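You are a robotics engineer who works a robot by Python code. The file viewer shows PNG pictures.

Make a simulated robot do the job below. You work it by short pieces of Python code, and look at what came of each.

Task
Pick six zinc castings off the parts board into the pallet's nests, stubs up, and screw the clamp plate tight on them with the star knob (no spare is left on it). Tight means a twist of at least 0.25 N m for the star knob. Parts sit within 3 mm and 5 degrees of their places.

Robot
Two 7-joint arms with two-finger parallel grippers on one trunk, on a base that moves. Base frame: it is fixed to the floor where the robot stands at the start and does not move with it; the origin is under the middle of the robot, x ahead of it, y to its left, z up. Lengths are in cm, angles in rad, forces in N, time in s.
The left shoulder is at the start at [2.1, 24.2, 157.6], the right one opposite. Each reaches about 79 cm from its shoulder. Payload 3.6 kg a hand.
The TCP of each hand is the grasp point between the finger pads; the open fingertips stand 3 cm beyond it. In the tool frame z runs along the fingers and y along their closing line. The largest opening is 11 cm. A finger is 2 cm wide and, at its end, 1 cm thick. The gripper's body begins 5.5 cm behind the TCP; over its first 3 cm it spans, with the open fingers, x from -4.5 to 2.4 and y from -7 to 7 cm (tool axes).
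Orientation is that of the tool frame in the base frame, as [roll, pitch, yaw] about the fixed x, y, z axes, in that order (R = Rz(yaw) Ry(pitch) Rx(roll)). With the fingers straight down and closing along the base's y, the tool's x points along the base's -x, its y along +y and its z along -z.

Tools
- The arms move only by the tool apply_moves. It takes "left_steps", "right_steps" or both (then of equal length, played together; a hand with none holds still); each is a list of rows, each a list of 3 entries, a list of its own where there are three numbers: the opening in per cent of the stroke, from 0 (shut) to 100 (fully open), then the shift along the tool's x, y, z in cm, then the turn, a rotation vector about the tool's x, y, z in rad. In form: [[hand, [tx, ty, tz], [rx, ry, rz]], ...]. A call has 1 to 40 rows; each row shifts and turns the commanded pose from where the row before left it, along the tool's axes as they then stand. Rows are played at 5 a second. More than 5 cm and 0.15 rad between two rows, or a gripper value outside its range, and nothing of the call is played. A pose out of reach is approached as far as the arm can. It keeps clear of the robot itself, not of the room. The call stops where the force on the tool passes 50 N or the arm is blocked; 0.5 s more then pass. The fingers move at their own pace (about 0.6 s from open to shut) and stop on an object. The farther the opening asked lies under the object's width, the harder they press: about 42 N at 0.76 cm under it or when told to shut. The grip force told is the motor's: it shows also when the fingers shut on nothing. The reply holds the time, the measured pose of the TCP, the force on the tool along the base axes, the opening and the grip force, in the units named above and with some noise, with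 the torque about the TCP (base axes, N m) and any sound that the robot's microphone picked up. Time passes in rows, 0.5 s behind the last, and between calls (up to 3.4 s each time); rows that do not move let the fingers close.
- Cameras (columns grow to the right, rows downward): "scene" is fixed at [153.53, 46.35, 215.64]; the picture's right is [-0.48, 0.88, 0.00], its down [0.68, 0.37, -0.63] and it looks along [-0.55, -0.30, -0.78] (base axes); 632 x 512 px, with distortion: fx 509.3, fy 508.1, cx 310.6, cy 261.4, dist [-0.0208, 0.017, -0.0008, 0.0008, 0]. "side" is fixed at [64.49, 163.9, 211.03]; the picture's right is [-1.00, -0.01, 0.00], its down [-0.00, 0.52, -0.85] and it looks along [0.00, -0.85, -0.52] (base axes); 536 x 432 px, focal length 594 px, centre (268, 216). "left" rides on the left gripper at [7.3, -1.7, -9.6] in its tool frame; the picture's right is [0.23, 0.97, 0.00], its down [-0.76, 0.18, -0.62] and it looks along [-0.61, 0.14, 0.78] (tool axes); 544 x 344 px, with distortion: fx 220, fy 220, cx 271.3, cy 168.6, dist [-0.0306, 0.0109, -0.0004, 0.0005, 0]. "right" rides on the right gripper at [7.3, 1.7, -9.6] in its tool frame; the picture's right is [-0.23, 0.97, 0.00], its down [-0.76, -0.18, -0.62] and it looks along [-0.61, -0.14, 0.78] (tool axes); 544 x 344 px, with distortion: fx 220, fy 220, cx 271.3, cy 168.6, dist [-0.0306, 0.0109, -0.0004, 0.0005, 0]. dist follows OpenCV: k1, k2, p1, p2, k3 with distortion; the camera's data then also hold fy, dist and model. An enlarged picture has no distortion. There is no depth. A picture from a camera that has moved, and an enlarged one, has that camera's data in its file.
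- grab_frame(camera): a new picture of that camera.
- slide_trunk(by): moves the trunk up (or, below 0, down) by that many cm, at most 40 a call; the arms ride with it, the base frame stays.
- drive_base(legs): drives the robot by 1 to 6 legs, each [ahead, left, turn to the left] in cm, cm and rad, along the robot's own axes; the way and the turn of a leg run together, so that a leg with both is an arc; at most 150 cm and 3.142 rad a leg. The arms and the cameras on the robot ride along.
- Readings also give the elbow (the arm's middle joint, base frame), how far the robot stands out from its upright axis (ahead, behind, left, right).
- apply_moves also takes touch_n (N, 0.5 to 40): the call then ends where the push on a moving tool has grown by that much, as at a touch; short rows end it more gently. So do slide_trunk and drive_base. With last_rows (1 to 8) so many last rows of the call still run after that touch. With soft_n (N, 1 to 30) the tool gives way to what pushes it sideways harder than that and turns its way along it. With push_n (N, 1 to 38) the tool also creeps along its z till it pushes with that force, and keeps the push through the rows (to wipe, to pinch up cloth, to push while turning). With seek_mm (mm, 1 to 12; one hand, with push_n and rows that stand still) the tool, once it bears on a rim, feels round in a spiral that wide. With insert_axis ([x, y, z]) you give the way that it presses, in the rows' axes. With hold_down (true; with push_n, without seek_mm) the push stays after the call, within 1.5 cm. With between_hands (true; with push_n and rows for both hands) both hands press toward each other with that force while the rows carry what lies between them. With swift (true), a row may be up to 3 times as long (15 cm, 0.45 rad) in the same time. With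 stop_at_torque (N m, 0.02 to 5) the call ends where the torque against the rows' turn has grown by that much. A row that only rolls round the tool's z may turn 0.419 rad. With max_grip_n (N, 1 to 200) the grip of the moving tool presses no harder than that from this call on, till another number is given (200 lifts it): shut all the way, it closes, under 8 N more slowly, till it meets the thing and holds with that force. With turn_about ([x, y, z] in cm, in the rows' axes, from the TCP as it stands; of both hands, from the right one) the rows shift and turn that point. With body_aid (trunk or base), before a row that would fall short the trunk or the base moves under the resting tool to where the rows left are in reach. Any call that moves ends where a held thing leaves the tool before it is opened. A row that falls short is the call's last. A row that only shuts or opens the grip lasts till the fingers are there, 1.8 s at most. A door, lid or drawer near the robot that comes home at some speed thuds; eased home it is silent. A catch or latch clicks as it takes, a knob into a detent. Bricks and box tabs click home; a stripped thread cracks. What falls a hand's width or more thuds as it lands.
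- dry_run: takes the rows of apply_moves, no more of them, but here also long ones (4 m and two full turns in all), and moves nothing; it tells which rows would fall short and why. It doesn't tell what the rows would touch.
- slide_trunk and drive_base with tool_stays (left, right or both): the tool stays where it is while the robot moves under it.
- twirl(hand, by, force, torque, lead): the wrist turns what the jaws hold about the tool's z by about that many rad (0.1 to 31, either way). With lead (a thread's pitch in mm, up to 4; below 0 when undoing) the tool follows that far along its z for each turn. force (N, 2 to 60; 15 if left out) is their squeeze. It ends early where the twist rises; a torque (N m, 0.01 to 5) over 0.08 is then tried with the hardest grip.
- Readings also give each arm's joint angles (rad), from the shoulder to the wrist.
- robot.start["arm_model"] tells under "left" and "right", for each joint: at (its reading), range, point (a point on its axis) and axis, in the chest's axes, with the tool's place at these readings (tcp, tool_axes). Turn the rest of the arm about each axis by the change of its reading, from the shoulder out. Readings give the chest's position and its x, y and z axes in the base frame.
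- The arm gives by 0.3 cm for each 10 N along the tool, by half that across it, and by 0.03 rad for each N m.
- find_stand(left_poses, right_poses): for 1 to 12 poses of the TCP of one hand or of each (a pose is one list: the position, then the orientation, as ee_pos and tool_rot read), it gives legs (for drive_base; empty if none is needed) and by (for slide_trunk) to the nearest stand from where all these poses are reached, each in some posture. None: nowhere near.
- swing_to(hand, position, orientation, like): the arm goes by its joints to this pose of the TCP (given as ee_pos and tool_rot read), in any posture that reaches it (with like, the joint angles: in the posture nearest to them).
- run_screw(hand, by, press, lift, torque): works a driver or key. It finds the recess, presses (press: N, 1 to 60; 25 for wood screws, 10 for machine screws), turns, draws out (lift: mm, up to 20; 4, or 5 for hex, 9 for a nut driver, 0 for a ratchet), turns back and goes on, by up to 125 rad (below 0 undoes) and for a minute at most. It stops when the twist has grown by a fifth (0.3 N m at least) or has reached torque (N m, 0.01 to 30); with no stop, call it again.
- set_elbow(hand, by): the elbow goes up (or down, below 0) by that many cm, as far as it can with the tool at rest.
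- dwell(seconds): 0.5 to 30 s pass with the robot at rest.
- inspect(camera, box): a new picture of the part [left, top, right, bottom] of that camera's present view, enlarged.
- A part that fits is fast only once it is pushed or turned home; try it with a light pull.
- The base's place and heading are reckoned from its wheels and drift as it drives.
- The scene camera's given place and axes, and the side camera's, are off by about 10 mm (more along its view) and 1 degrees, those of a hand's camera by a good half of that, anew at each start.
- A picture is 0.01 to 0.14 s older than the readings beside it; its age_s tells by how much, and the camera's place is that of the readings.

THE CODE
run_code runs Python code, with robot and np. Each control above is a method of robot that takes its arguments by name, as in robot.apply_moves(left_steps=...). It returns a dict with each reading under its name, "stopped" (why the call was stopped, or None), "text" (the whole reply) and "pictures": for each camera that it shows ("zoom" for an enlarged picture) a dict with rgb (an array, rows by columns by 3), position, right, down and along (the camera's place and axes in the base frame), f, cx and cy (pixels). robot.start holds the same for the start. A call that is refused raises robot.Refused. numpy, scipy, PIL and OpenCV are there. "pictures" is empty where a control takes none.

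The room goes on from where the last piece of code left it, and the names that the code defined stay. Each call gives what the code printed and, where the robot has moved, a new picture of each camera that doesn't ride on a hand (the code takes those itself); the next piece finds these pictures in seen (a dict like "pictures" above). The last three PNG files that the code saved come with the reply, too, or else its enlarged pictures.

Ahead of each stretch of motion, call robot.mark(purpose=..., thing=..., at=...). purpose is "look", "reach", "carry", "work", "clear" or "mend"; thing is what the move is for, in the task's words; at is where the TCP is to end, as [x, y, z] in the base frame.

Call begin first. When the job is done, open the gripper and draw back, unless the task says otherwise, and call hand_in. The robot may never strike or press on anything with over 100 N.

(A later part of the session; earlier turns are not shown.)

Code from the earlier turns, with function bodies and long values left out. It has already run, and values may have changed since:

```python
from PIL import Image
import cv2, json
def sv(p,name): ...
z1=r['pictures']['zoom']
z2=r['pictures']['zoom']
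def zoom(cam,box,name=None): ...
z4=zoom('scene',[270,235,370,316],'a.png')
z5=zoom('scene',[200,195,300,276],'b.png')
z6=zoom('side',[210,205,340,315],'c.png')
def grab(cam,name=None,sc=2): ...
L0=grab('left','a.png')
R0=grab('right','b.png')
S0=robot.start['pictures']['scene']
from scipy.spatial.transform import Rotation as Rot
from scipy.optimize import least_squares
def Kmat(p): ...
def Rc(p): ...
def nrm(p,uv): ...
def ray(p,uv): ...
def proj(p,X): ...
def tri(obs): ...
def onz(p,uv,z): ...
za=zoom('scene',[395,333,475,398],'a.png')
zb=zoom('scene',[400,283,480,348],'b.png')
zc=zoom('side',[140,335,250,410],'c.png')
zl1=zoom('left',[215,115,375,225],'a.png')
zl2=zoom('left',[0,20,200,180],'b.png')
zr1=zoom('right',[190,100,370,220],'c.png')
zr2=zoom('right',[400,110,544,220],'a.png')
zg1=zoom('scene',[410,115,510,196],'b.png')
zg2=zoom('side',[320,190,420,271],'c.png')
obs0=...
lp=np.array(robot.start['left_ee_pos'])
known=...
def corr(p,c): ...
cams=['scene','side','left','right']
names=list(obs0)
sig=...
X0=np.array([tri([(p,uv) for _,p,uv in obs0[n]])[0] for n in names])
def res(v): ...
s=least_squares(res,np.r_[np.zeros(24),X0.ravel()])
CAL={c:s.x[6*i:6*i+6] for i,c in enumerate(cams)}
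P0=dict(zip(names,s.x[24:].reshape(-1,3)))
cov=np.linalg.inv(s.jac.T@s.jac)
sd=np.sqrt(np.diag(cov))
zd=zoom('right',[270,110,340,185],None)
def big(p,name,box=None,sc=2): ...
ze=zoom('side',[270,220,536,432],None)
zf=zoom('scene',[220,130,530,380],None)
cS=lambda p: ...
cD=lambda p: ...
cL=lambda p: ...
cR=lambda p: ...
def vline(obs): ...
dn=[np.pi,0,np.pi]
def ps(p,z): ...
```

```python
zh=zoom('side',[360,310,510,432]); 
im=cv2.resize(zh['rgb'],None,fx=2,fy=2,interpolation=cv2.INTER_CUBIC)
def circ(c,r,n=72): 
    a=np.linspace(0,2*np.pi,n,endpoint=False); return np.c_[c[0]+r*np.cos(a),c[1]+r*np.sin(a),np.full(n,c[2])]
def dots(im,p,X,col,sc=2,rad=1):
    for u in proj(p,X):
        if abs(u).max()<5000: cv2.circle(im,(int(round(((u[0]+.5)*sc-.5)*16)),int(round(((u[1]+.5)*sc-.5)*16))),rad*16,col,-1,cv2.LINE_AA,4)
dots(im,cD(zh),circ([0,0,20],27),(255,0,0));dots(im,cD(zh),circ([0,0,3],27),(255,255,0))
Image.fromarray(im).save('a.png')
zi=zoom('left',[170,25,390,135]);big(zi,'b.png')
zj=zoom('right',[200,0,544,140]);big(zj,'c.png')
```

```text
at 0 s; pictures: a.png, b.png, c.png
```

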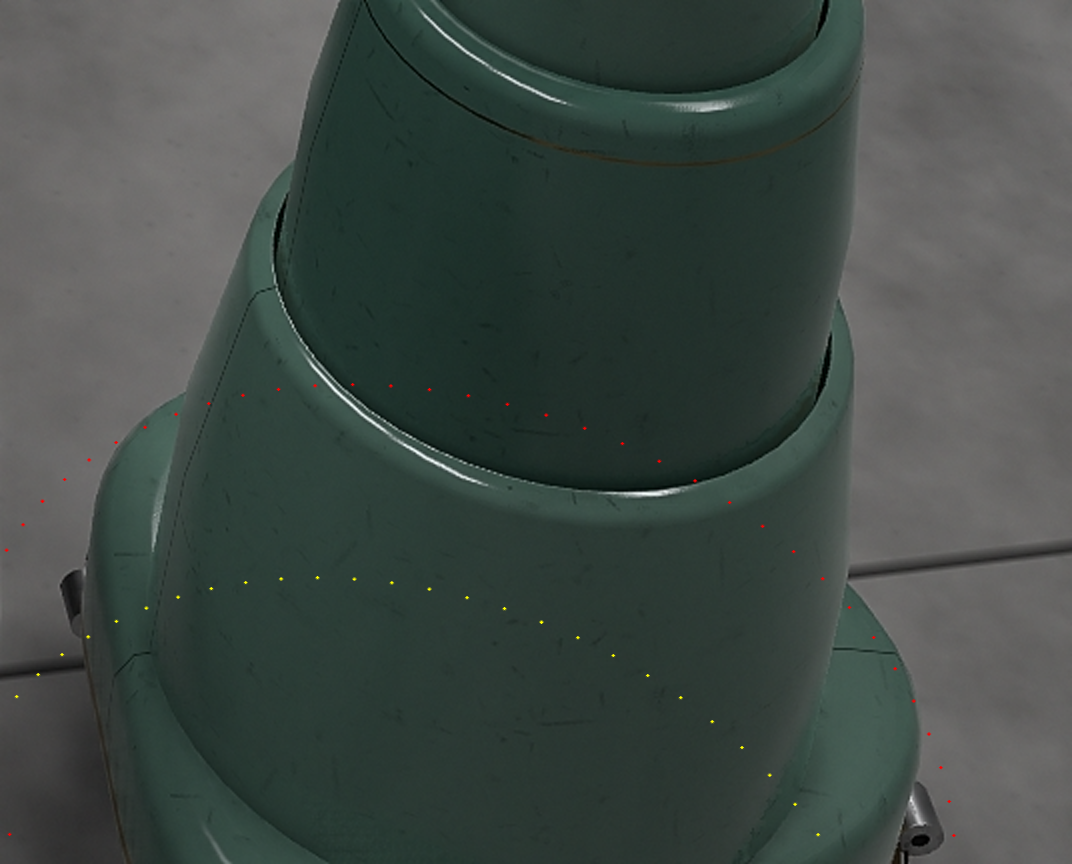

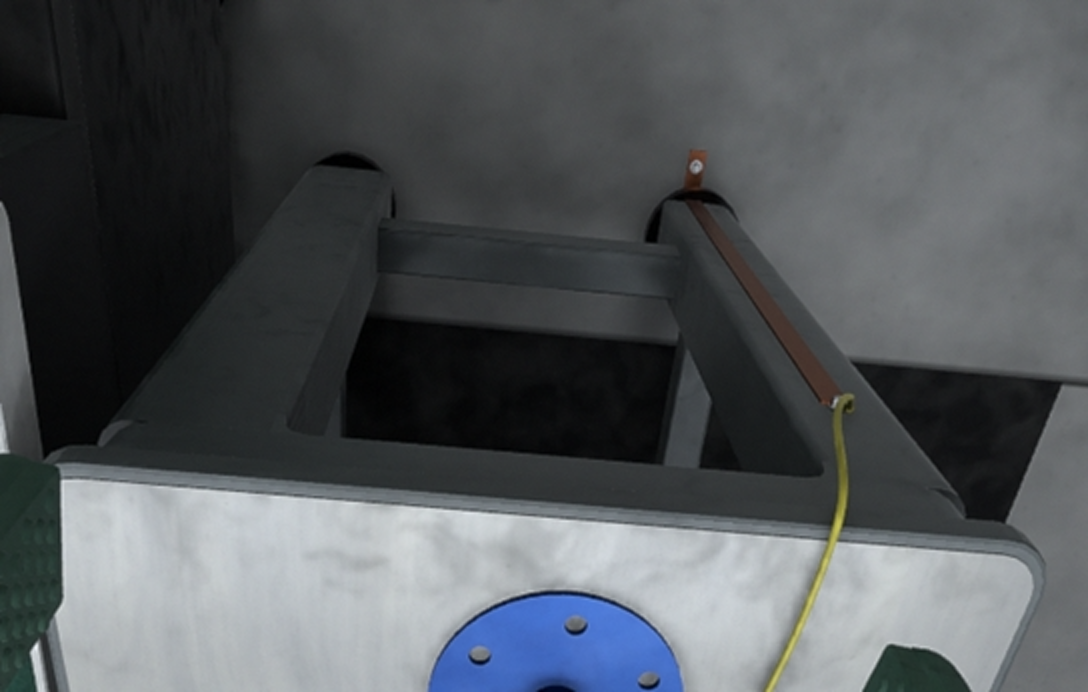

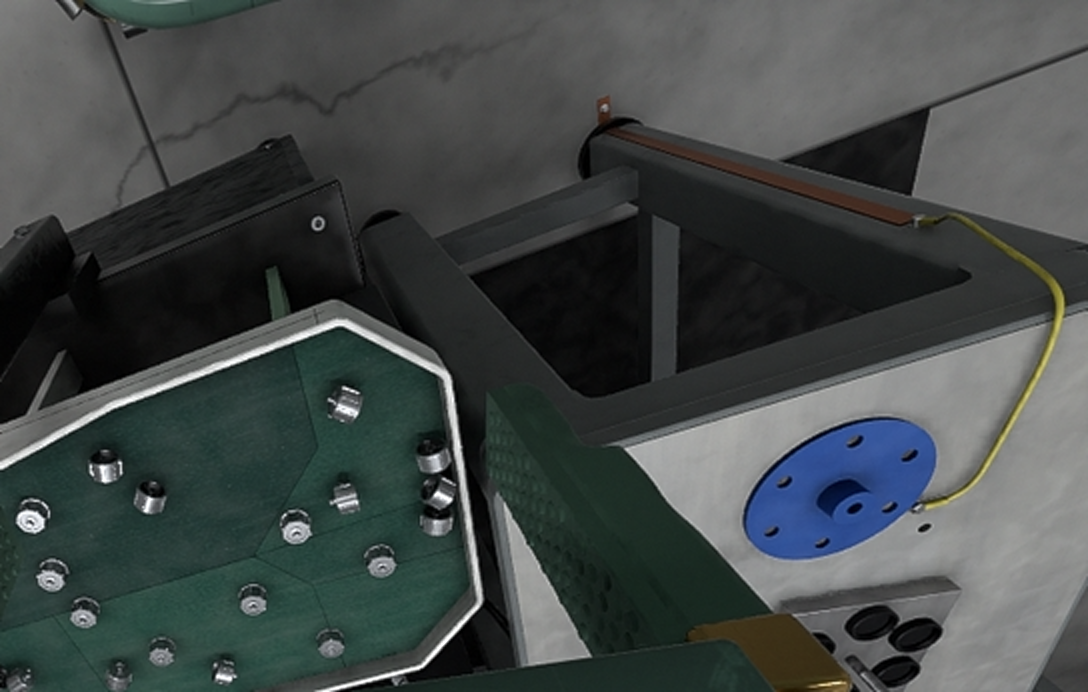

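```python
AM=robot.start['arm_model']
def fk(side,q):
    m=AM[side];R=np.eye(3);t=np.zeros(3);pts=[]
    for i in range(7):
        a=np.array(m['axis'][i]);a/=np.linalg.norm(a);p=np.array(m['point'][i])
        pts.append(R@p+t)
        Ri=Rot.from_rotvec(a*(q[i]-m['at'][i])).as_matrix()
        t=R@(p-Ri@p)+t;R=R@Ri
    return R@np.array(m['tcp'])+t,R@np.array(m['tool_axes']).T,np.array(pts)
Rz=lambda a:Rot.from_euler('z',a).as_matrix()
RD=np.diag([-1.,1,-1])
def Rdown(yaw): return Rz(yaw)@RD
def ik(side,p,R,q0):
    rg=np.array(AM[side]['range'])
    def f(q):
        a,b,_=fk(side,q);return np.r_[a-p,20*Rot.from_matrix(b@R.T).as_rotvec(),0.05*(q-q0)]
    s=least_squares(f,np.clip(q0,rg[:,0]+.06,rg[:,1]-.06),bounds=(rg[:,0]+.05,rg[:,1]-.05))
    return s.x,np.linalg.norm(s.fun[:6])
def tochest(st,p,R):
    x,y,h,z=st;return Rz(-h)@(np.array(p)-[x,y,z]),Rz(-h)@R
def chk(st,side,way):
    q=np.array(AM[side]['at']);p0,R0,_=fk(side,q)
    for nm,p,yaw in way:
        p1,R1=tochest(st,p,Rdown(yaw));rv=Rot.from_matrix(R1@R0.T).as_rotvec();mx=0
        for u in np.linspace(0,1,7)[1:]:
            q,e=ik(side,p0+(p1-p0)*u,Rot.from_rotvec(rv*u).as_matrix()@R0,q);mx=max(mx,e)
        p0,R0=p1,R1;pts=fk(side,q)[2]
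        print(nm,q.round(2),round(mx,2),'elbow',(Rz(st[2])@pts[3]+[st[0],st[1],st[3]]).round(0))
def xy(k,z): return [P0[k][0],P0[k][1],z]
way=[('A',xy('A',83.5),-.3),('n3',xy('n3',91),.3),('E',xy('E',83.5),-.3),('n4',xy('n4',91),.3),('F',xy('F',83.5),-.3),('G',xy('G',83.5),-.3),('H',xy('H',83.5),-.3),('hub',xy('hub',89),.3),('knob',xy('knob',89),.3),('stud',xy('stud',96),.3)]
for st in [(22,40,.5,120),(22,39,.7,116),(22,40,.8,116)]:
    print(st);chk(st,'right',way)
```

```text
(22, 40, 0.5, 120)
A [ 0.15  1.87 -1.13  2.02  1.59 -0.67  1.3 ] 0.0 elbow [ 50.  -7. 127.]
n3 [ 1.12  0.47 -1.    1.05  1.73 -2.04  1.32] 0.0 elbow [ 65.  22. 109.]
E [ 0.48  1.64 -1.51  0.91  2.68 -1.02  0.03] 0.0 elbow [ 51.  -8. 119.]
n4 [ 1.22  0.43 -1.22  1.06  1.82 -1.93  1.39] 0.0 elbow [ 65.  24. 111.]
F [ 1.31  1.73 -2.42  0.82  2.81 -1.04 -0.21] 0.0 elbow [ 47.  -9. 119.]
G [ 1.28  1.86 -2.39  0.94  2.75 -0.98 -0.28] 0.0 elbow [ 43. -11. 120.]
H [ 1.18  2.05 -2.34  1.19  2.64 -0.83 -0.33] 0.0 elbow [ 38. -11. 123.]
hub [ 1.21  0.9  -1.59  2.19  1.75 -1.75  2.05] 0.0 elbow [ 64.  10. 112.]
knob [ 1.34  0.29 -1.3   0.19  1.8  -1.6   0.58] 1.61 elbow [ 65.  29. 114.]
stud [ 1.38  0.66 -1.43  1.39  2.04 -1.91  1.54] 0.0 elbow [ 66.  18. 116.]
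(22, 39, 0.7, 116)
A [ 1.71  2.4  -2.09  2.16  1.68 -1.53  1.28] 2.36 elbow [ 38.  -9. 112.]
n3 [ 1.69  0.87 -1.96  1.38  2.16 -1.54  1.33] 0.0 elbow [ 70.  19. 117.]
E [ 1.88  2.19 -2.02  1.07  1.97 -1.57  0.39] 0.0 elbow [ 45.  -8. 110.]
n4 [ 1.65  0.78 -1.9   1.39  2.14 -1.56  1.44] 0.0 elbow [ 70.  22. 117.]
F [ 1.89  2.3  -1.93  0.93  1.95 -1.61  0.15] 0.0 elbow [ 42.  -9. 109.]
G [ 1.85  2.43 -1.89  1.    1.95 -1.61  0.09] 0.0 elbow [ 38.  -9. 109.]
H [ 1.47  2.52 -2.16  1.21  2.25 -1.19 -0.11] 0.0 elbow [ 34.  -9. 117.]
hub [ 1.93  1.03 -2.32  2.39  1.75 -1.35  2.12] 3.45 elbow [ 69.  13. 120.]
knob [ 1.6   0.76 -2.04  0.78  2.36 -1.52  0.81] 0.0 elbow [ 70.  23. 115.]
stud [ 1.95  0.9  -2.16  1.64  2.24 -1.53  1.48] 0.0 elbow [ 69.  17. 123.]
(22, 40, 0.8, 116)
A [ 1.51  2.52 -2.06  2.14  1.68 -1.31  1.14] 3.93 elbow [ 39.  -7. 116.]
n3 [ 1.6   1.1  -1.8   1.53  2.08 -1.63  1.42] 0.0 elbow [ 71.  18. 116.]
E [ 1.83  2.28 -1.98  0.95  2.01 -1.55  0.27] 0.0 elbow [ 47.  -6. 110.]
n4 [ 1.62  1.   -1.84  1.54  2.09 -1.61  1.52] 0.0 elbow [ 72.  21. 116.]
F [ 1.89  2.36 -1.88  0.73  1.96 -1.62  0.01] 0.0 elbow [ 45.  -6. 109.]
G [ 1.84  2.48 -1.84  0.8   1.96 -1.61 -0.06] 0.0 elbow [ 41.  -6. 109.]
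H [ 1.41  2.52 -2.34  1.03  2.53 -1.11 -0.36] 0.0 elbow [ 38.  -7. 118.]
hub [-0.65  2.52 -0.3   2.46  2.81  0.08  0.16] 6.51 elbow [ 66.  24. 134.]
knob [-1.1   2.39  0.16  1.12  2.81 -1.04  0.54] 1.12 elbow [ 71.  26. 124.]
stud [-0.69  2.52  0.1   1.77  2.58 -0.93  1.03] 0.0 elbow [ 67.  25. 134.]
at 0 s; pictures: none, as the robot has not moved
```

```python
print('feeder foot',onz(cR(zj),(288/2,137/2),3),onz(cR(zj),(265/2,141/2),0),'strip',onz(cR(zj),(603/2,97/2),0),'leg',onz(cR(zj),(590/2,140/2),3),onz(cR(zj),(632/2,122/2),3))
print('crossbar',tri([(cR(zj),(620/2,166/2)),(cL(zi),(678/2,246/2))]))
print('base edge',[onz(cR(zj),(u/2,v/2),z) for u,v,z in [(130,37,5),(160,28,15),(270,3,15),(75,15,8)]])
print('post',[vline([(cS(zf),(a/2,150/2)),(cD(ze),(b/2,150/2))]) for a in (301,362) for b in (271,324)])
def rows_between(p0,R0,p1,R1,g):
    return [g,list(map(float,R0.T@(np.array(p1)-p0))),list(map(float,Rot.from_matrix(R0.T@R1).as_rotvec()))]
def dry(st,way):
    p0=np.array(robot.start['right_ee_pos']);R0=Rot.from_euler('xyz',robot.start['right_tool_rot']).as_matrix();rows=[]
    for nm,p,yaw in way:
        p1,R1=tochest(st,p,Rdown(yaw));p1=p1+[0.06,-0.11,157.57]
        rows.append(rows_between(p0,R0,p1,R1,50));p0,R0=p1,R1
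    r=robot.dry_run(right_steps=rows);print(st,r['text']);return r
way=[('Aup',xy('A',94),-.3),('A',xy('A',83.5),-.3),('Aup',xy('A',95),-.3),('n3',xy('n3',98),.3),('n3',xy('n3',91),.3),('E',xy('E',95),-.6),('E',xy('E',83.5),-.6),('n4',xy('n4',91),.3),('G',xy('G',83.5),-.6)]
r=dry((22,38.5,.5,126),way);print(r.keys())
way2=[('Aup',xy('A',94),-.3),('B',xy('B',83.5),-.3),('Aup',xy('A',95),-.3),('n3',xy('n3',98),.3),('E',xy('E',83.5),-.6),('F',xy('F',83.5),-.6),('G',xy('G',83.5),-.6),('hub',xy('hub',95),.3),('knob',xy('knob',89),.3)]
r=dry((23,39,.75,124),way2)
```

```text
feeder foot [36.942  3.097  3.   ] [37.046 -0.565  0.   ] strip [43.095 53.048  0.   ] leg [48.133 50.397  3.   ] [47.045 56.627  3.   ]
crossbar (array([50.8 , 51.55, 11.87]), [0.01, 0.01])
base edge [array([ 19.125, -17.554,   5.   ]), array([ 19.192, -12.149,  15.   ]), array([19.93 ,  2.753, 15.   ]), array([ 15.065, -24.033,   8.   ])]
post [array([ 35.757, -26.118]), array([ 30.025, -29.667]), array([ 36.792, -19.462]), array([ 31.321, -22.57 ])]
(22, 38.5, 0.5, 126) every row is in reach
dict_keys(['stopped', 'text', 'every row is in reach', 'pictures'])
(23, 39, 0.75, 124) right hand would fall short: row 1, 2, 3, 4, 8, 9 (row 1: joint 4 at its end (1 is at the shoulder); short by 37.6 cm and 0.716 rad; another posture of the arm reaches the last pose; with body_aid the robot looks for a place from which the rows are in reach)
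at 0 s; pictures: scene, side
```

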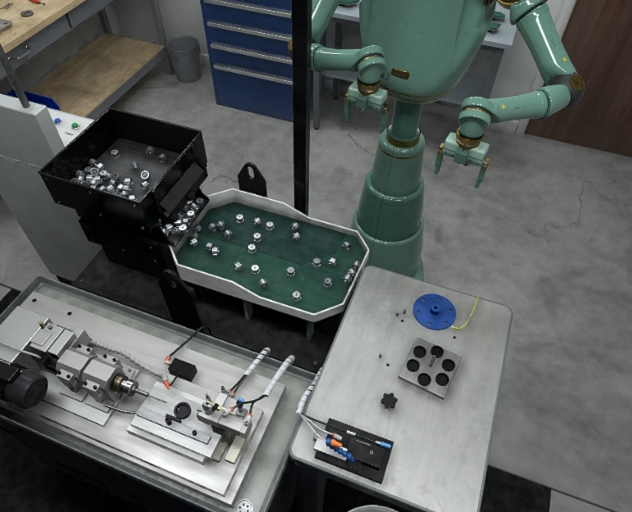

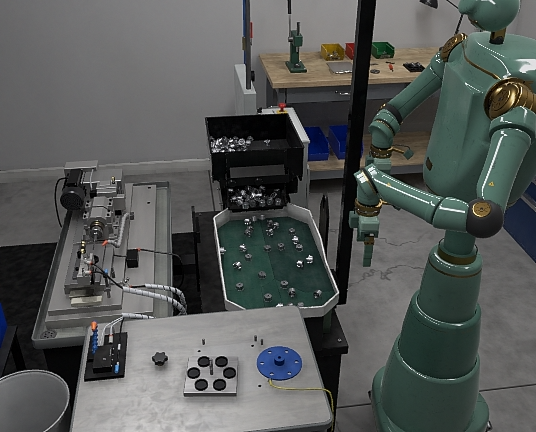

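```python
robot.mark(purpose='reach',thing='first zinc casting on the parts board',at=[62.6,2.4,83.6])
ST=robot.drive_base(legs=[[2,20,0],[float(v) for v in (Rz(-.225)@[21.5,19,0]/0.9916)[:2]]+[0.45]])
print(ST['text'])
R1=grab('right','a.png')
```

```text
t: 5.0
left_ee_pos: [44.18, 81.21, 121.08]
left_tool_rot: [3.141, 0.001, -2.689]
left_force: [-0.5, -0.3, -0.1]
left_wrist_torque: [-0.01, 0.0, -0.01]
left_gripper_width: 11.0
left_grasp_force: 0.0
left_joint angles: [0.513, 0.883, -0.775, 1.897, 1.634, -2.002, 1.398]
left_elbow: [15.83, 86.93, 139.92]
right_ee_pos: [50.66, 46.68, 121.37]
right_tool_rot: [-3.141, -0.001, -2.69]
right_force: [-0.5, -0.5, -0.4]
right_wrist_torque: [0.01, -0.02, 0.02]
right_gripper_width: 11.01
right_grasp_force: 0.1
right_joint angles: [0.625, 0.326, -1.19, 2.021, 1.66, -2.419, 2.297]
right_elbow: [55.72, 19.25, 133.36]
trunk travel left (down, up): [-68.9, 7.4]
robot x, y, heading: [23.46, 38.49, 0.449]
stands out: [42.4, 31.6, 54.8, 38.1]
chest position: [23.37, 38.6, 157.6]
chest axes: [[0.9001, 0.4358, -0.0011], [-0.4358, 0.9001, 0.0003], [0.0011, 0.0002, 1.0]]
at 5 s; pictures: scene, side, a.png
```

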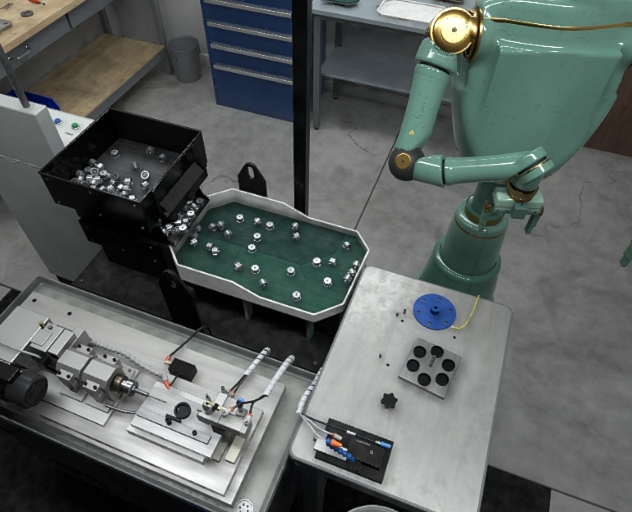

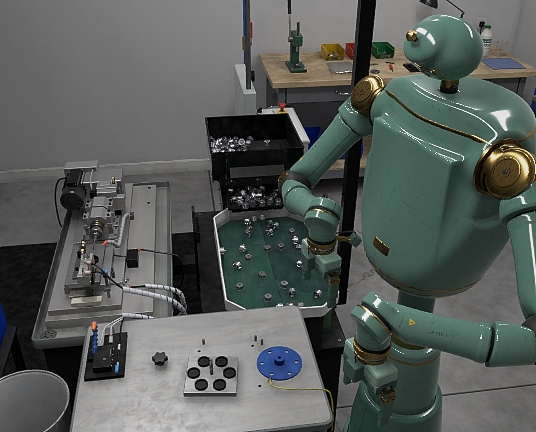

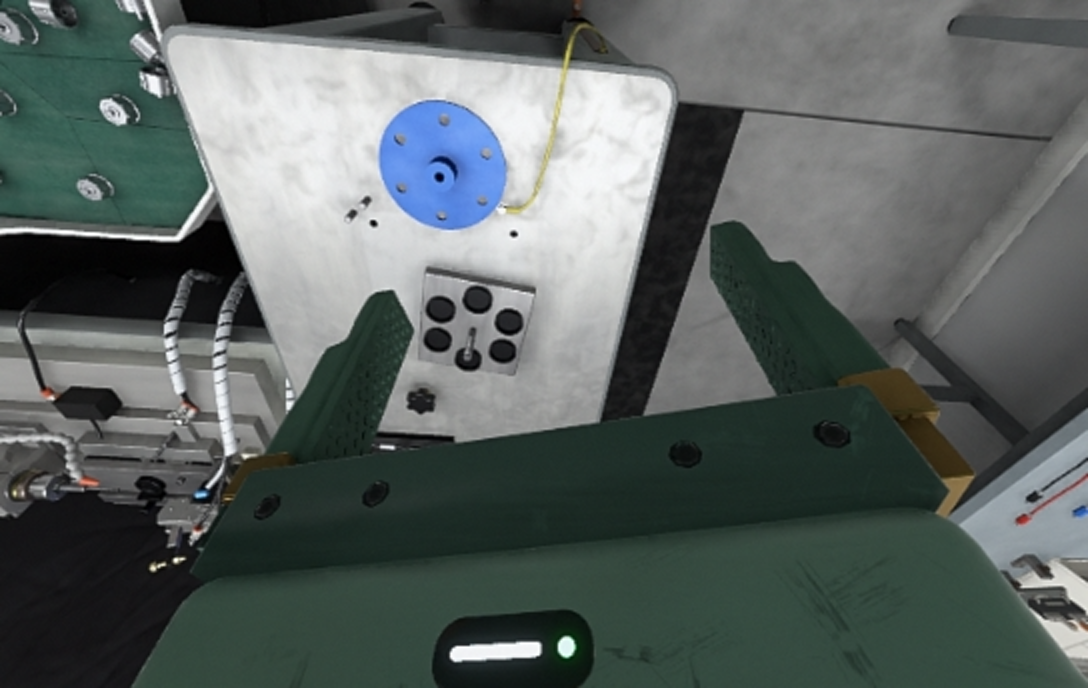

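```python
r=robot.inspect(camera='right',box=[165,42,285,124]);print(r.keys(),r['text']);y1=r['pictures']['zoom'];big(y1,'a.png')
y2=zoom('right',[185,128,285,212]);big(y2,'b.png')
y3=zoom('right',[170,100,400,200]);big(y3,'c.png')
y4=zoom('right',[0,0,120,125])
for p in (R1,y1,y2,y3): print({k:v for k,v in p.items() if k!='rgb'})
```

```text
dict_keys(['stopped', 'text', '4.13 times; it has an f, cx and cy of its own', 'pictures']) 4.13 times; it has an f, cx and cy of its own
{'position': array([ 43.47,  45.02, 130.98]), 'right': array([-0.219,  0.976, -0.002]), 'down': array([0.764, 0.172, 0.622]), 'along': array([ 0.607,  0.135, -0.783]), 'f': 220.0, 'cx': 271.3, 'cy': 168.6, 'fy': 220.0, 'dist': array([-0.031,  0.011, -0.   ,  0.001,  0.   ]), 'model': 'radial', 'age_s': 0.053}
{'position': array([ 43.47,  45.02, 130.98]), 'right': array([-0.219,  0.976, -0.002]), 'down': array([0.764, 0.172, 0.622]), 'along': array([ 0.607,  0.135, -0.783]), 'f': 907.6, 'cx': 465.9, 'cy': 529.6, 'age_s': 0.053}
{'position': array([ 43.47,  45.02, 130.98]), 'right': array([-0.219,  0.976, -0.002]), 'down': array([0.764, 0.172, 0.622]), 'along': array([ 0.607,  0.135, -0.783]), 'f': 899.4, 'cx': 421.5, 'cy': 166.9, 'age_s': 0.053}
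{'position': array([ 43.47,  45.02, 130.98]), 'right': array([-0.219,  0.976, -0.002]), 'down': array([0.764, 0.172, 0.622]), 'along': array([ 0.607,  0.135, -0.783]), 'f': 515.2, 'cx': 239.3, 'cy': 216.7, 'age_s': 0.053}
at 5 s; pictures: a.png, b.png, c.png
```

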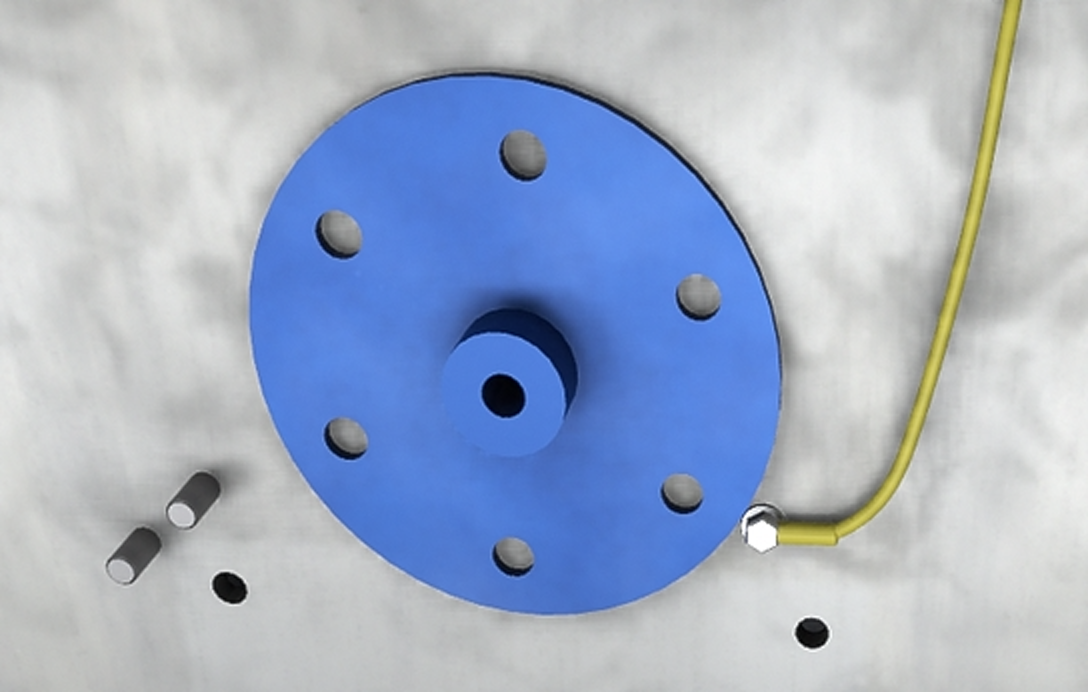

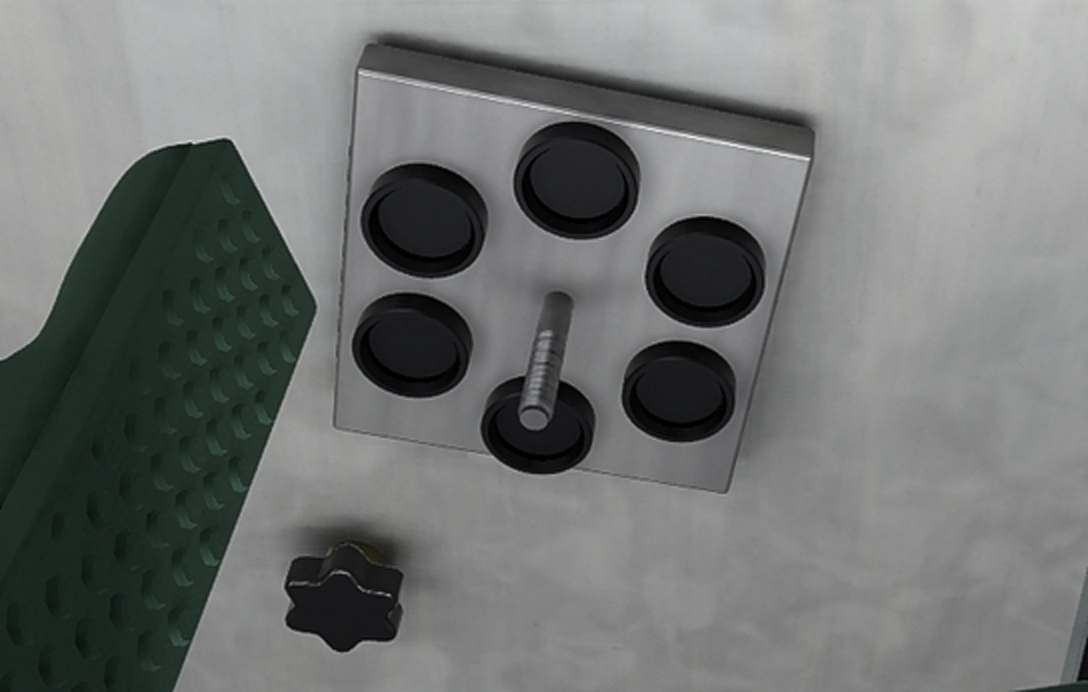

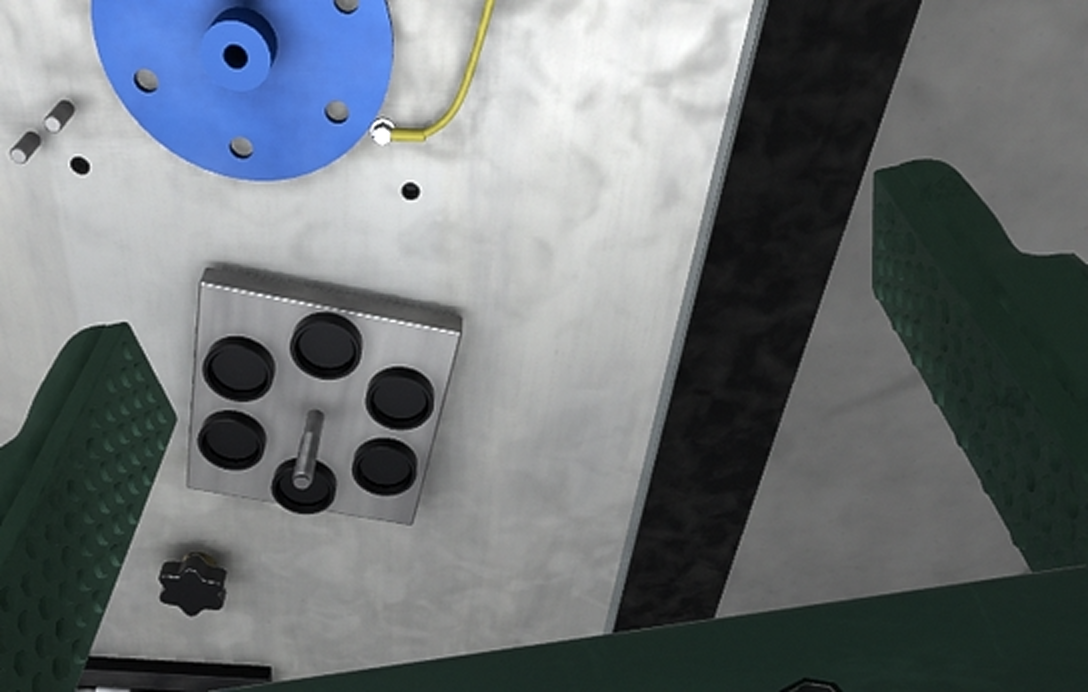

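```python
def pose(r,side='right'): return np.array(r[side+'_ee_pos'],float),Rot.from_euler('xyz',r[side+'_tool_rot']).as_matrix()
tt=[];RR=[]
for r,p in ((robot.start,R0),(ST,R1)):
    e,R=pose(r);tt.append(R.T@(p['position']-e));RR.append(R.T@Rc(p))
print(tt,RR)
tC=np.mean(tt,0);RCt=Rot.from_matrix(RR).mean().as_matrix()
def intool(p):
    q=dict(p);q['position']=tC;q['right'],q['down'],q['along']=RCt.T;return q
OBS=[]  # name, cam, view id, picture, uv, sigma
for n in obs0:
    for c,p,uv in obs0[n]: OBS.append((n,c,c+'0',p,np.array(uv,float)+.25,0.8))
def add(vid,p,d,sc=2,sg=0.7,cam='right'):
    for n,uv in d.items(): OBS.append((n,cam,vid,p,(np.array(uv,float)+.25)/sc,sg))
add('r1',y1,{'hub':(503,395),'h1':(812,633),'h2':(229.5,587.5)})
add('r1',y2,{'stud':(534,417),'n0':(576,187),'n1':(423,227),'n2':(411.5,351),'n3':(537,430),'n4':(678.5,396),'n5':(704.5,278),'pc0':(357,69),'pc1':(811,159),'pc2':(727,493),'pc3':(334,429),'knob':(343.5,611)})
add('r1',R1,{'A':(112,111),'D':(88,187)},sg=1)
FING=[(y3,(127/2,322/2),(1,-1),11.0),(y3,(177/2,415/2),(-1,-1),11.0),(y3,(874/2,171/2),(1,1),11.0),(y3,(873/2,287/2),(-1,1),11.0)]
PT={k:v.copy() for k,v in P0.items()}
def fproj(p,c,X,dv=None):
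    R=p['_R'] if '_R' in p else p.setdefault('_R',Rc(p))
    o=p['position']+R@c[:3];R=R@Rot.from_rotvec(c[3:]).as_matrix()
    if dv is not None: o=o+dv[:3];R=Rot.from_rotvec(dv[3:]).as_matrix()@R
    v=(X-o)@R;return v[...,:2]/v[...,2:]
def BA(verbose=True):
    global CAL,PT,DV,FG
    names=sorted({o[0] for o in OBS});vids=sorted({o[2] for o in OBS if o[1] in('left','right')})
    for n in names:
        if n not in PT: PT[n]=tri([(corr(o[3],CAL[o[1]]),o[4]) for o in OBS if o[0]==n])[0]
    grp={}
    for o in OBS: grp.setdefault((o[1],o[2],id(o[3])),[]).append(o)
    G=[(k[0],k[1],g[0][3],[names.index(o[0]) for o in g],nrm(g[0][3],[o[4] for o in g]),np.array([o[5] for o in g])/g[0][3]['f']) for k,g in grp.items()]
    nv=len(vids);i0=29+6*nv
    def res(v):
        C={c:v[6*i:6*i+6] for i,c in enumerate(cams)};od=v[24:27];fg=v[27:29];D=v[29:i0].reshape(-1,6);X=v[i0:].reshape(-1,3)
        r=[C[c]/sig[c] for c in cams]+[od/[1,1,.02],(fg-[1,3])/[.1,.05],(D/[.06,.06,.06,.0012,.0012,.0012]).ravel()]
        Xo=(X-[23,39,0])@Rz(od[2]).T+[23+od[0],39+od[1],0]
        for c,vid,p,ix,uv,sg in G:
            XX=(Xo if (vid.endswith('t0') or c in('scene','side')) else X)[ix]
            r.append(((fproj(p,C[c],XX,D[vids.index(vid)] if vid in vids else None)-uv)/sg[:,None]).ravel())
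        for c,p,uv,x in known: r.append((fproj(p,C[c],x)-nrm(p,uv)[0])*p['f']/3)
        for p,uv,(sx,sy),w in FING:
            q=intool(p);q.pop('_R',None);r.append((fproj(q,C['right'],np.array([sx*fg[0],sy*w/2,fg[1]]))-nrm(p,uv)[0])/0.003)
        P=dict(zip(names,X))
        for g in (['h1','h2','h3'],['n%d'%i for i in range(6)],['pc%d'%i for i in range(4)],list('ABCDEFGHI')):
            z=np.array([P[k][2] for k in g]); r.append((z-z.mean())/0.03)
        return np.concatenate(r)
    v0=np.r_[np.concatenate([CAL[c] for c in cams]),0,0,0,1,3,np.zeros(6*nv),np.concatenate([PT[n] for n in names])]
    s=least_squares(res,v0,loss='soft_l1',f_scale=2,x_scale='jac',max_nfev=25)
    CAL={c:s.x[6*i:6*i+6] for i,c in enumerate(cams)};PT.update(dict(zip(names,s.x[i0:].reshape(-1,3))));DV=dict(zip(vids,s.x[29:i0].reshape(-1,6)));FG=s.x[27:29]
    sd=np.sqrt(np.diag(np.linalg.inv(s.jac.T@s.jac)))
    print('cost',s.cost,len(s.fun)-len(v0),'max',abs(s.fun).max(),'right',CAL['right'][:3],CAL['right'][3:]*1000,'sd',sd[18:21],sd[21:24]*1000,'odo',s.x[24:27],'fg',FG)
    if verbose:
        for i,n in enumerate(names): print(n,PT[n],sd[i0+3*i:i0+3+3*i])
BA()
```

```text
[array([ 7.169,  1.858, -9.549]), array([ 7.203,  1.638, -9.604])] [array([[-0.229, -0.762, -0.606],
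       [ 0.973, -0.178, -0.143],
       [ 0.001, -0.623,  0.782]]), array([[-0.229, -0.762, -0.606],
       [ 0.973, -0.179, -0.143],
       [ 0.001, -0.623,  0.782]])]
cost 52.28974868771519 149 max 4.179487563197723 right [-0.261 -0.156 -0.995] [-3.263 -0.29  -8.77 ] sd [0.043 0.059 0.068] [2.805 2.165 2.247] odo [ 0.024  0.42  -0.002] fg [0.933 2.992]
A [62.707  1.998 81.684] [0.219 0.187 0.181]
B [57.004 -5.23  81.705] [0.226 0.206 0.181]
C [ 64.855 -10.728  81.703] [0.254 0.224 0.183]
D [72.614 -3.988 81.684] [0.254 0.211 0.183]
E [ 70.038 -21.679  81.703] [0.291 0.26  0.185]
F [ 62.969 -27.84   81.68 ] [0.294 0.278 0.185]
G [ 57.589 -29.237  81.696] [0.29  0.283 0.185]
H [ 50.62  -28.351  81.685] [0.28  0.281 0.185]
I [ 52.942 -39.995  81.692] [0.318 0.318 0.185]
h1 [65.264 46.009 85.082] [0.155 0.11  0.162]
h2 [67.577 30.293 85.08 ] [0.172 0.126 0.163]
h3 [83.228 32.689 85.066] [0.225 0.155 0.166]
hub [59.708 37.516 87.478] [0.141 0.107 0.151]
j1 [60.227 -9.665 79.666] [0.243 0.22  0.192]
j2 [65.281 -4.634 79.621] [0.243 0.207 0.193]
knob [93.845 37.545 87.579] [0.262 0.169 0.18 ]
n0 [73.62  43.288 87.6  ] [0.181 0.12  0.159]
n1 [76.122 39.019 87.61 ] [0.192 0.126 0.16 ]
n2 [81.096 39.052 87.611] [0.21  0.136 0.161]
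n3 [83.528 43.35  87.606] [0.217 0.139 0.162]
n4 [81.029 47.632 87.609] [0.206 0.133 0.161]
n5 [76.072 47.599 87.612] [0.188 0.124 0.16 ]
pc0 [71.614 36.64  86.766] [0.178 0.122 0.162]
pc1 [71.49  49.933 86.789] [0.177 0.118 0.162]
pc2 [85.607 50.008 86.788] [0.224 0.144 0.165]
pc3 [85.733 36.743 86.776] [0.229 0.147 0.165]
stud [78.624 43.339 92.368] [0.197 0.127 0.149]
at 5 s; pictures: none, as the robot has not moved
```

```python
from scipy.interpolate import CubicSpline
from math import comb
tC=np.array([7.28,1.72,-9.6])
CMD={'p':R1['position']-pose(ST)[1]@tC,'yaw':0.451,'g':100.}
def bez(P,n=200):
    P=np.array(P,float);k=len(P)-1;u=np.linspace(0,1,n)[:,None]
    return sum(comb(k,i)*u**i*(1-u)**(k-i)*P[i] for i in range(k+1))
def plan(pts,yaw=None,g=None,vmax=4.5,nmin=3,raw=False,gw=(0,1),yw=(0,1),tail=0):
    C=np.array(pts) if raw else bez([CMD['p']]+list(pts))
    yaw=CMD['yaw'] if yaw is None else yaw; g=CMD['g'] if g is None else g
    s=np.r_[0,np.cumsum(np.linalg.norm(np.diff(C,axis=0),axis=1))];L=s[-1]
    sm=lambda u,w:(lambda t:t*t*(3-2*t))(np.clip((u-w[0])/(w[1]-w[0]),0,1))
    for n in range(nmin,41):
        i=np.arange(n)+.5;m=min(4.,n/2);v=np.sin(np.pi/2*np.minimum(1,np.minimum(i,n-i)/m))**1.5;u=np.cumsum(v)/v.sum()
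        ys=CMD['yaw']+(yaw-CMD['yaw'])*sm(u,yw)
        if v.max()/v.sum()*L<=vmax and abs(np.diff(np.r_[CMD['yaw'],ys])).max()<=.14: break
    Pp=np.array([np.interp(u*L,s,C[:,k]) for k in range(3)]).T
    gs=CMD['g']+(g-CMD['g'])*sm(u,gw)
    rows=[];p0=CMD['p'];y0=CMD['yaw']
    for p,y,gg in zip(Pp,ys,gs):
        rows.append(rows_between(p0,Rdown(y0),p,Rdown(y),float(gg)));p0,y0=p,y
    rows+=[[float(g),[0,0,0],[0,0,0]]]*tail
    return rows,dict(p=Pp[-1],yaw=yaw,g=g)
TT=[]
def tcpcam(p):
    R=Rc(p)@RCt.T;return p['position']-R@tC,R
def rep(r):
    global ST,PIC
    ST=r;PIC=grab('right');e,R=pose(r);TT.append(R.T@(PIC['position']-e));t,R2=tcpcam(PIC)
    print('t',r['t'],'stop',r['stopped'],'cmd',CMD['p'],'ee',e,'cam-tcp',t,'rot err',Rot.from_matrix(R2@Rdown(CMD['yaw']).T).as_rotvec()*1000)
    print('  F',r['right_force'],'T',r['right_wrist_torque'],'w',r['right_gripper_width'],'gf',r['right_grasp_force'],'q',r['right_joint angles'],'elbow',r['right_elbow'],'chest',r['chest position'])
    ex=[l for l in r['text'].split('\n') if not l.startswith(('t:','left_','right_','trunk travel','robot x','stands out','chest '))]
    if ex: print('  ',ex)
def go(pts,yaw=None,g=None,kw={},**k):
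    rows,new=plan(pts,yaw,g,**k)
    d=robot.dry_run(right_steps=rows)
    if 'every row' not in d['text']: raise RuntimeError(d['text'])
    r=robot.apply_moves(right_steps=rows,**kw);CMD.update(new);rep(r)
    if r['stopped']: CMD['p']=tcpcam(PIC)[0]
    return r
robot.mark(purpose='reach',thing='first zinc casting on the parts board',at=[62.7,2.0,83.5])
go([[72,30,122],[62.7,2.0,122]],yaw=-.4,g=42)
R2=PIC;big(R2,'a.png')
```

```text
t 8.2 stop None cmd [ 62.7   2.  122. ] ee [ 62.62   2.06 121.99] cam-tcp [ 62.605   2.002 122.159] rot err [-2.315 -4.748  5.505]
  F [0.7, 0.7, -0.1] T [0.01, 0.02, 0.01] w 4.79 gf 0.0 q [-0.199, 1.944, -0.81, 2.096, 1.529, -0.599, 1.513] elbow [52.62, -7.36, 166.47] chest [23.61, 38.56, 157.75]
   ["right joints allow a turn about the tool's z of: [1.396, -6.283]"]
at 8 s; pictures: scene, side, a.png
```

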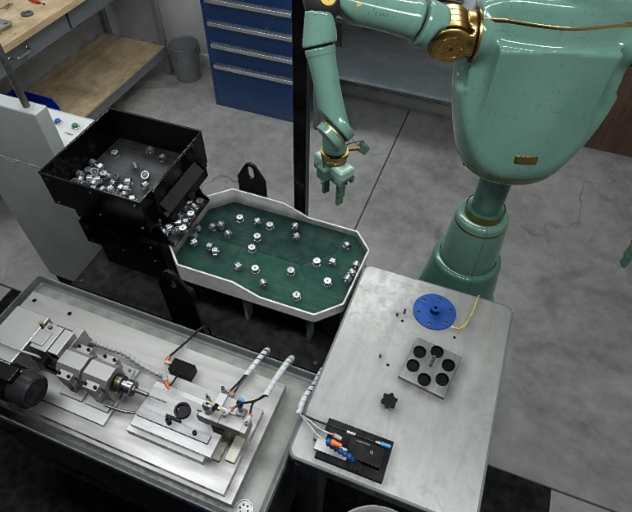

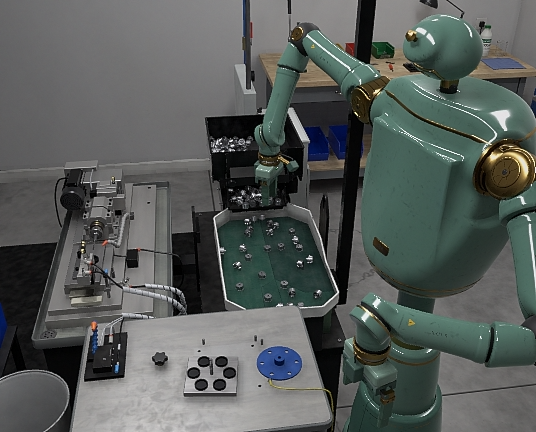

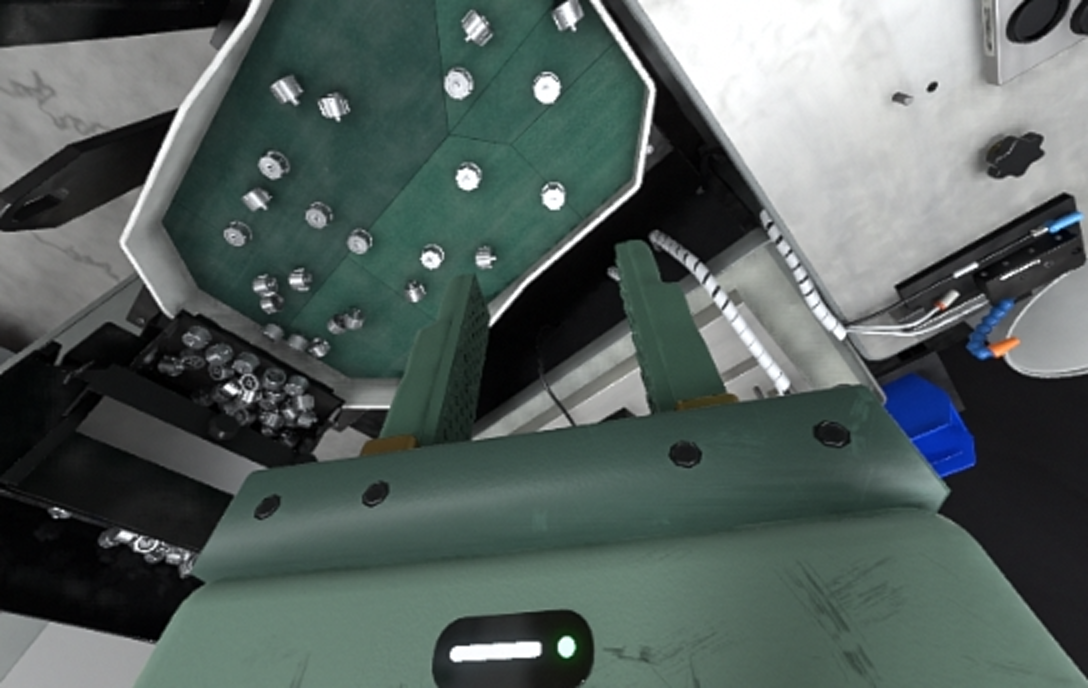

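```python
y5=zoom('right',[205,25,300,110]);big(y5,'a.png')
y6=zoom('right',[105,68,230,140]);big(y6,'b.png')
y7=zoom('right',[440,0,544,100]);big(y7,'c.png')
print(PIC['position'],y5['position'],y7['position'])
for p,ns in ((y5,['A','B','C','D','j1','j2']),(y6,list('EFGHI')),(y7,['h3','pc3','n2','knob'])): print({n:(proj(cR(p),PT[n])[0]*2).round() for n in ns})
```

```text
[ 56.5    6.41 131.72] [ 56.5    6.41 131.72] [ 56.5    6.41 131.72]
{'A': array([718., 161.]), 'B': array([355., 141.]), 'C': array([399., 521.]), 'D': array([745., 603.]), 'j1': array([327., 339.]), 'j2': array([579., 384.])}
{'E': array([966., 570.]), 'F': array([649., 504.]), 'G': array([468., 390.]), 'H': array([267., 169.]), 'I': array([108., 468.])}
{'h3': array([504., 295.]), 'pc3': array([735., 293.]), 'n2': array([872.,  56.]), 'knob': array([802., 542.])}
at 8 s; pictures: a.png, b.png, c.png
```

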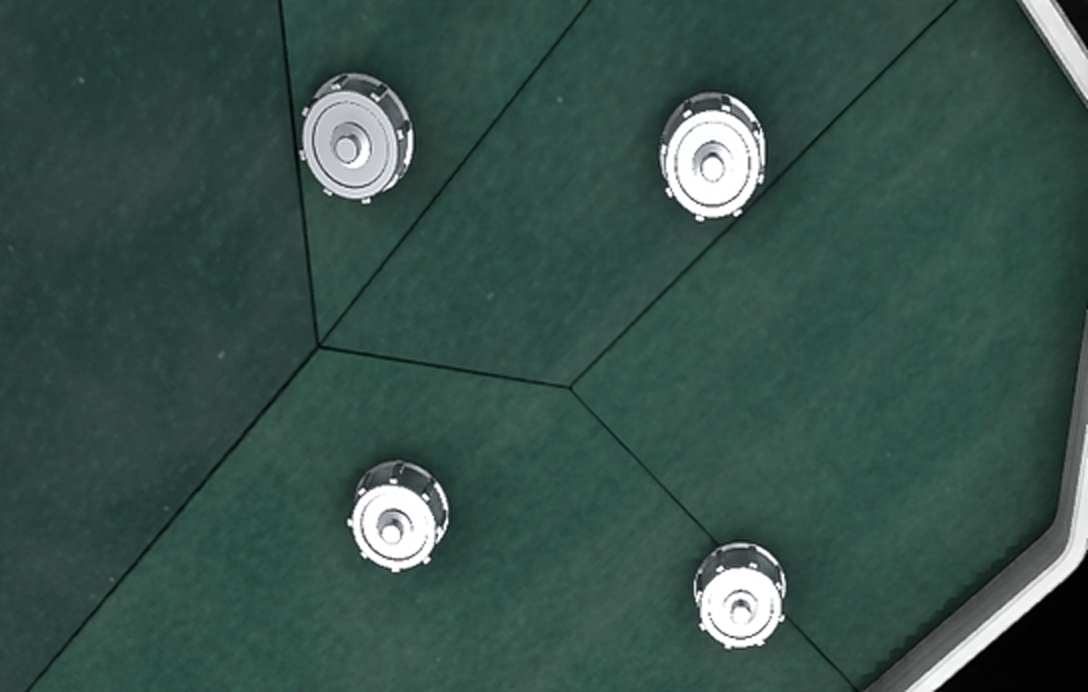

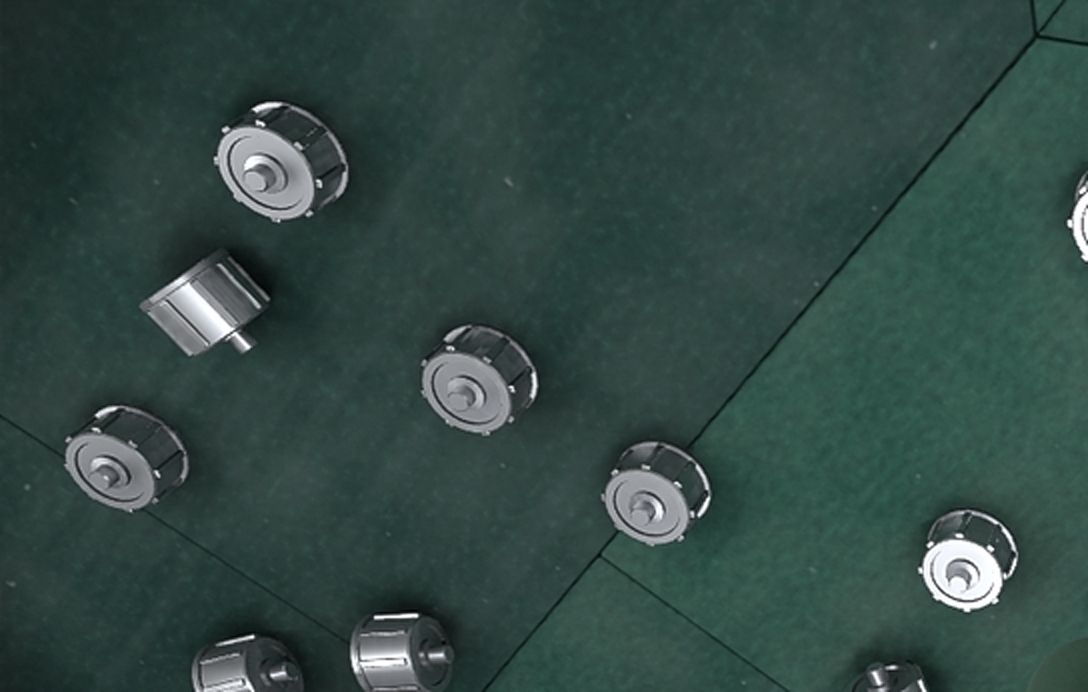

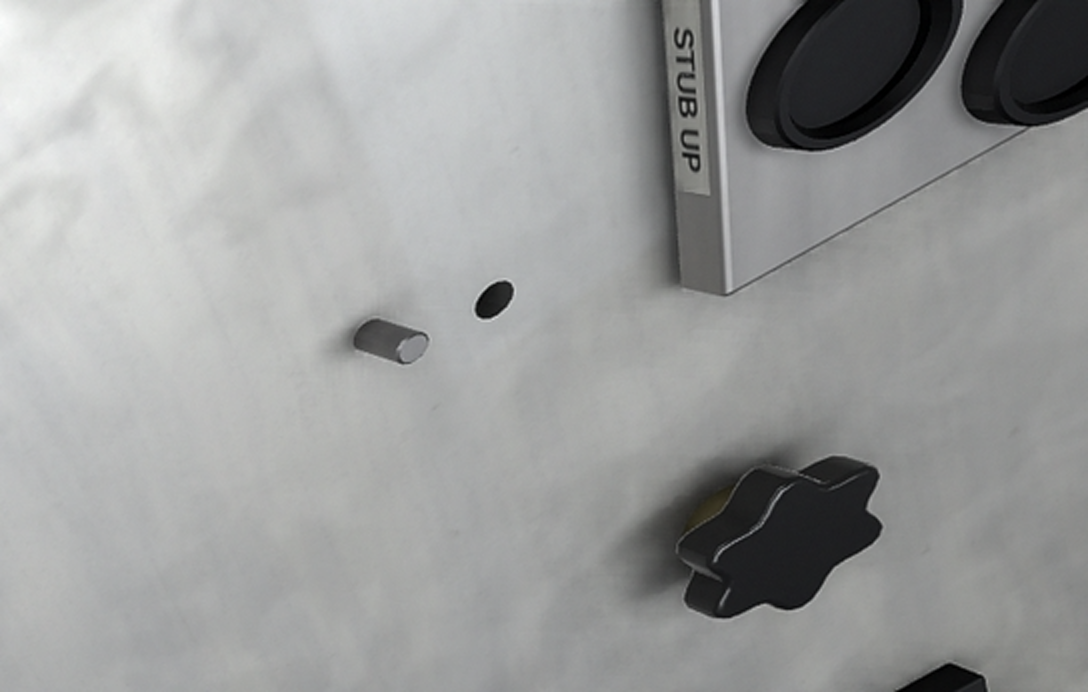

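```python
add('r2',y5,{'A':(711.5,166),'B':(346,149),'C':(391,532),'D':(740.5,613),'j1':(319,346.5),'j2':(570,387)})
add('r2',y6,{'E':(958,581),'F':(641,513),'G':(458.5,399),'H':(256,180),'I':(101,477)})
add('r2',y7,{'h3':(494,299.5),'pc3':(730,293),'knob':(797,544)},sg=1.5)
r=robot.slide_trunk(by=-31.5);CMD['p'][2]-=31.5;rep(r);R3=PIC
BA()
y8=zoom('right',[200,80,340,175]);big(y8,'a.png');big(R3,'b.png')
print(proj(cR(y8),PT['A'])*2)
```

```text
t 12.5 stop None cmd [62.7  2.  90.5] ee [62.69  2.05 90.7 ] cam-tcp [62.673  1.969 90.582] rot err [-1.731 -2.304  5.7  ]
  F [0.9, -0.1, 0.4] T [0.01, 0.02, -0.01] w 4.79 gf 0.1 q [-0.138, 2.025, -0.915, 2.162, 1.377, -0.442, 1.576] elbow [55.01, -5.05, 136.44] chest [26.47, 39.96, 126.04]
cost 65.75719742359998 177 max 4.407066176863764 right [-0.2   -0.105 -0.962] [-3.455 -1.391 -7.81 ] sd [0.04  0.052 0.066] [2.339 1.915 1.66 ] odo [ 0.157  0.556 -0.003] fg [0.935 2.988]
A [62.781  1.891 81.732] [0.122 0.1   0.138]
B [57.078 -5.388 81.754] [0.123 0.11  0.139]
C [ 64.967 -10.918  81.758] [0.137 0.125 0.14 ]
D [72.769 -4.132 81.747] [0.142 0.118 0.14 ]
E [ 70.15  -21.899  81.763] [0.157 0.154 0.142]
F [ 63.041 -28.05   81.735] [0.156 0.165 0.142]
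G [ 57.638 -29.44   81.748] [0.154 0.167 0.142]
H [ 50.665 -28.571  81.743] [0.151 0.163 0.142]
I [ 53.002 -40.179  81.746] [0.171 0.198 0.142]
h1 [65.349 45.965 85.05 ] [0.117 0.096 0.124]
h2 [67.658 30.209 85.052] [0.114 0.089 0.124]
h3 [83.357 32.56  85.028] [0.149 0.112 0.126]
hub [59.776 37.457 87.458] [0.101 0.084 0.117]
j1 [60.299 -9.836 79.694] [0.133 0.122 0.148]
j2 [65.303 -4.803 79.589] [0.134 0.116 0.151]
knob [93.996 37.456 87.558] [0.176 0.127 0.136]
n0 [73.719 43.233 87.577] [0.13  0.097 0.123]
n1 [76.226 38.951 87.588] [0.133 0.097 0.123]
n2 [81.212 38.978 87.588] [0.145 0.103 0.124]
n3 [83.653 43.284 87.581] [0.152 0.108 0.125]
n4 [81.15  47.581 87.583] [0.149 0.109 0.125]
n5 [76.179 47.552 87.587] [0.137 0.103 0.123]
pc0 [71.706 36.568 86.742] [0.123 0.092 0.124]
pc1 [71.59  49.897 86.763] [0.135 0.104 0.126]
pc2 [85.742 49.959 86.76 ] [0.162 0.117 0.127]
pc3 [85.856 36.663 86.753] [0.154 0.109 0.126]
stud [78.732 43.281 92.356] [0.139 0.1   0.118]
[[576.258 208.642]]
at 13 s; pictures: scene, side, a.png, b.png
```

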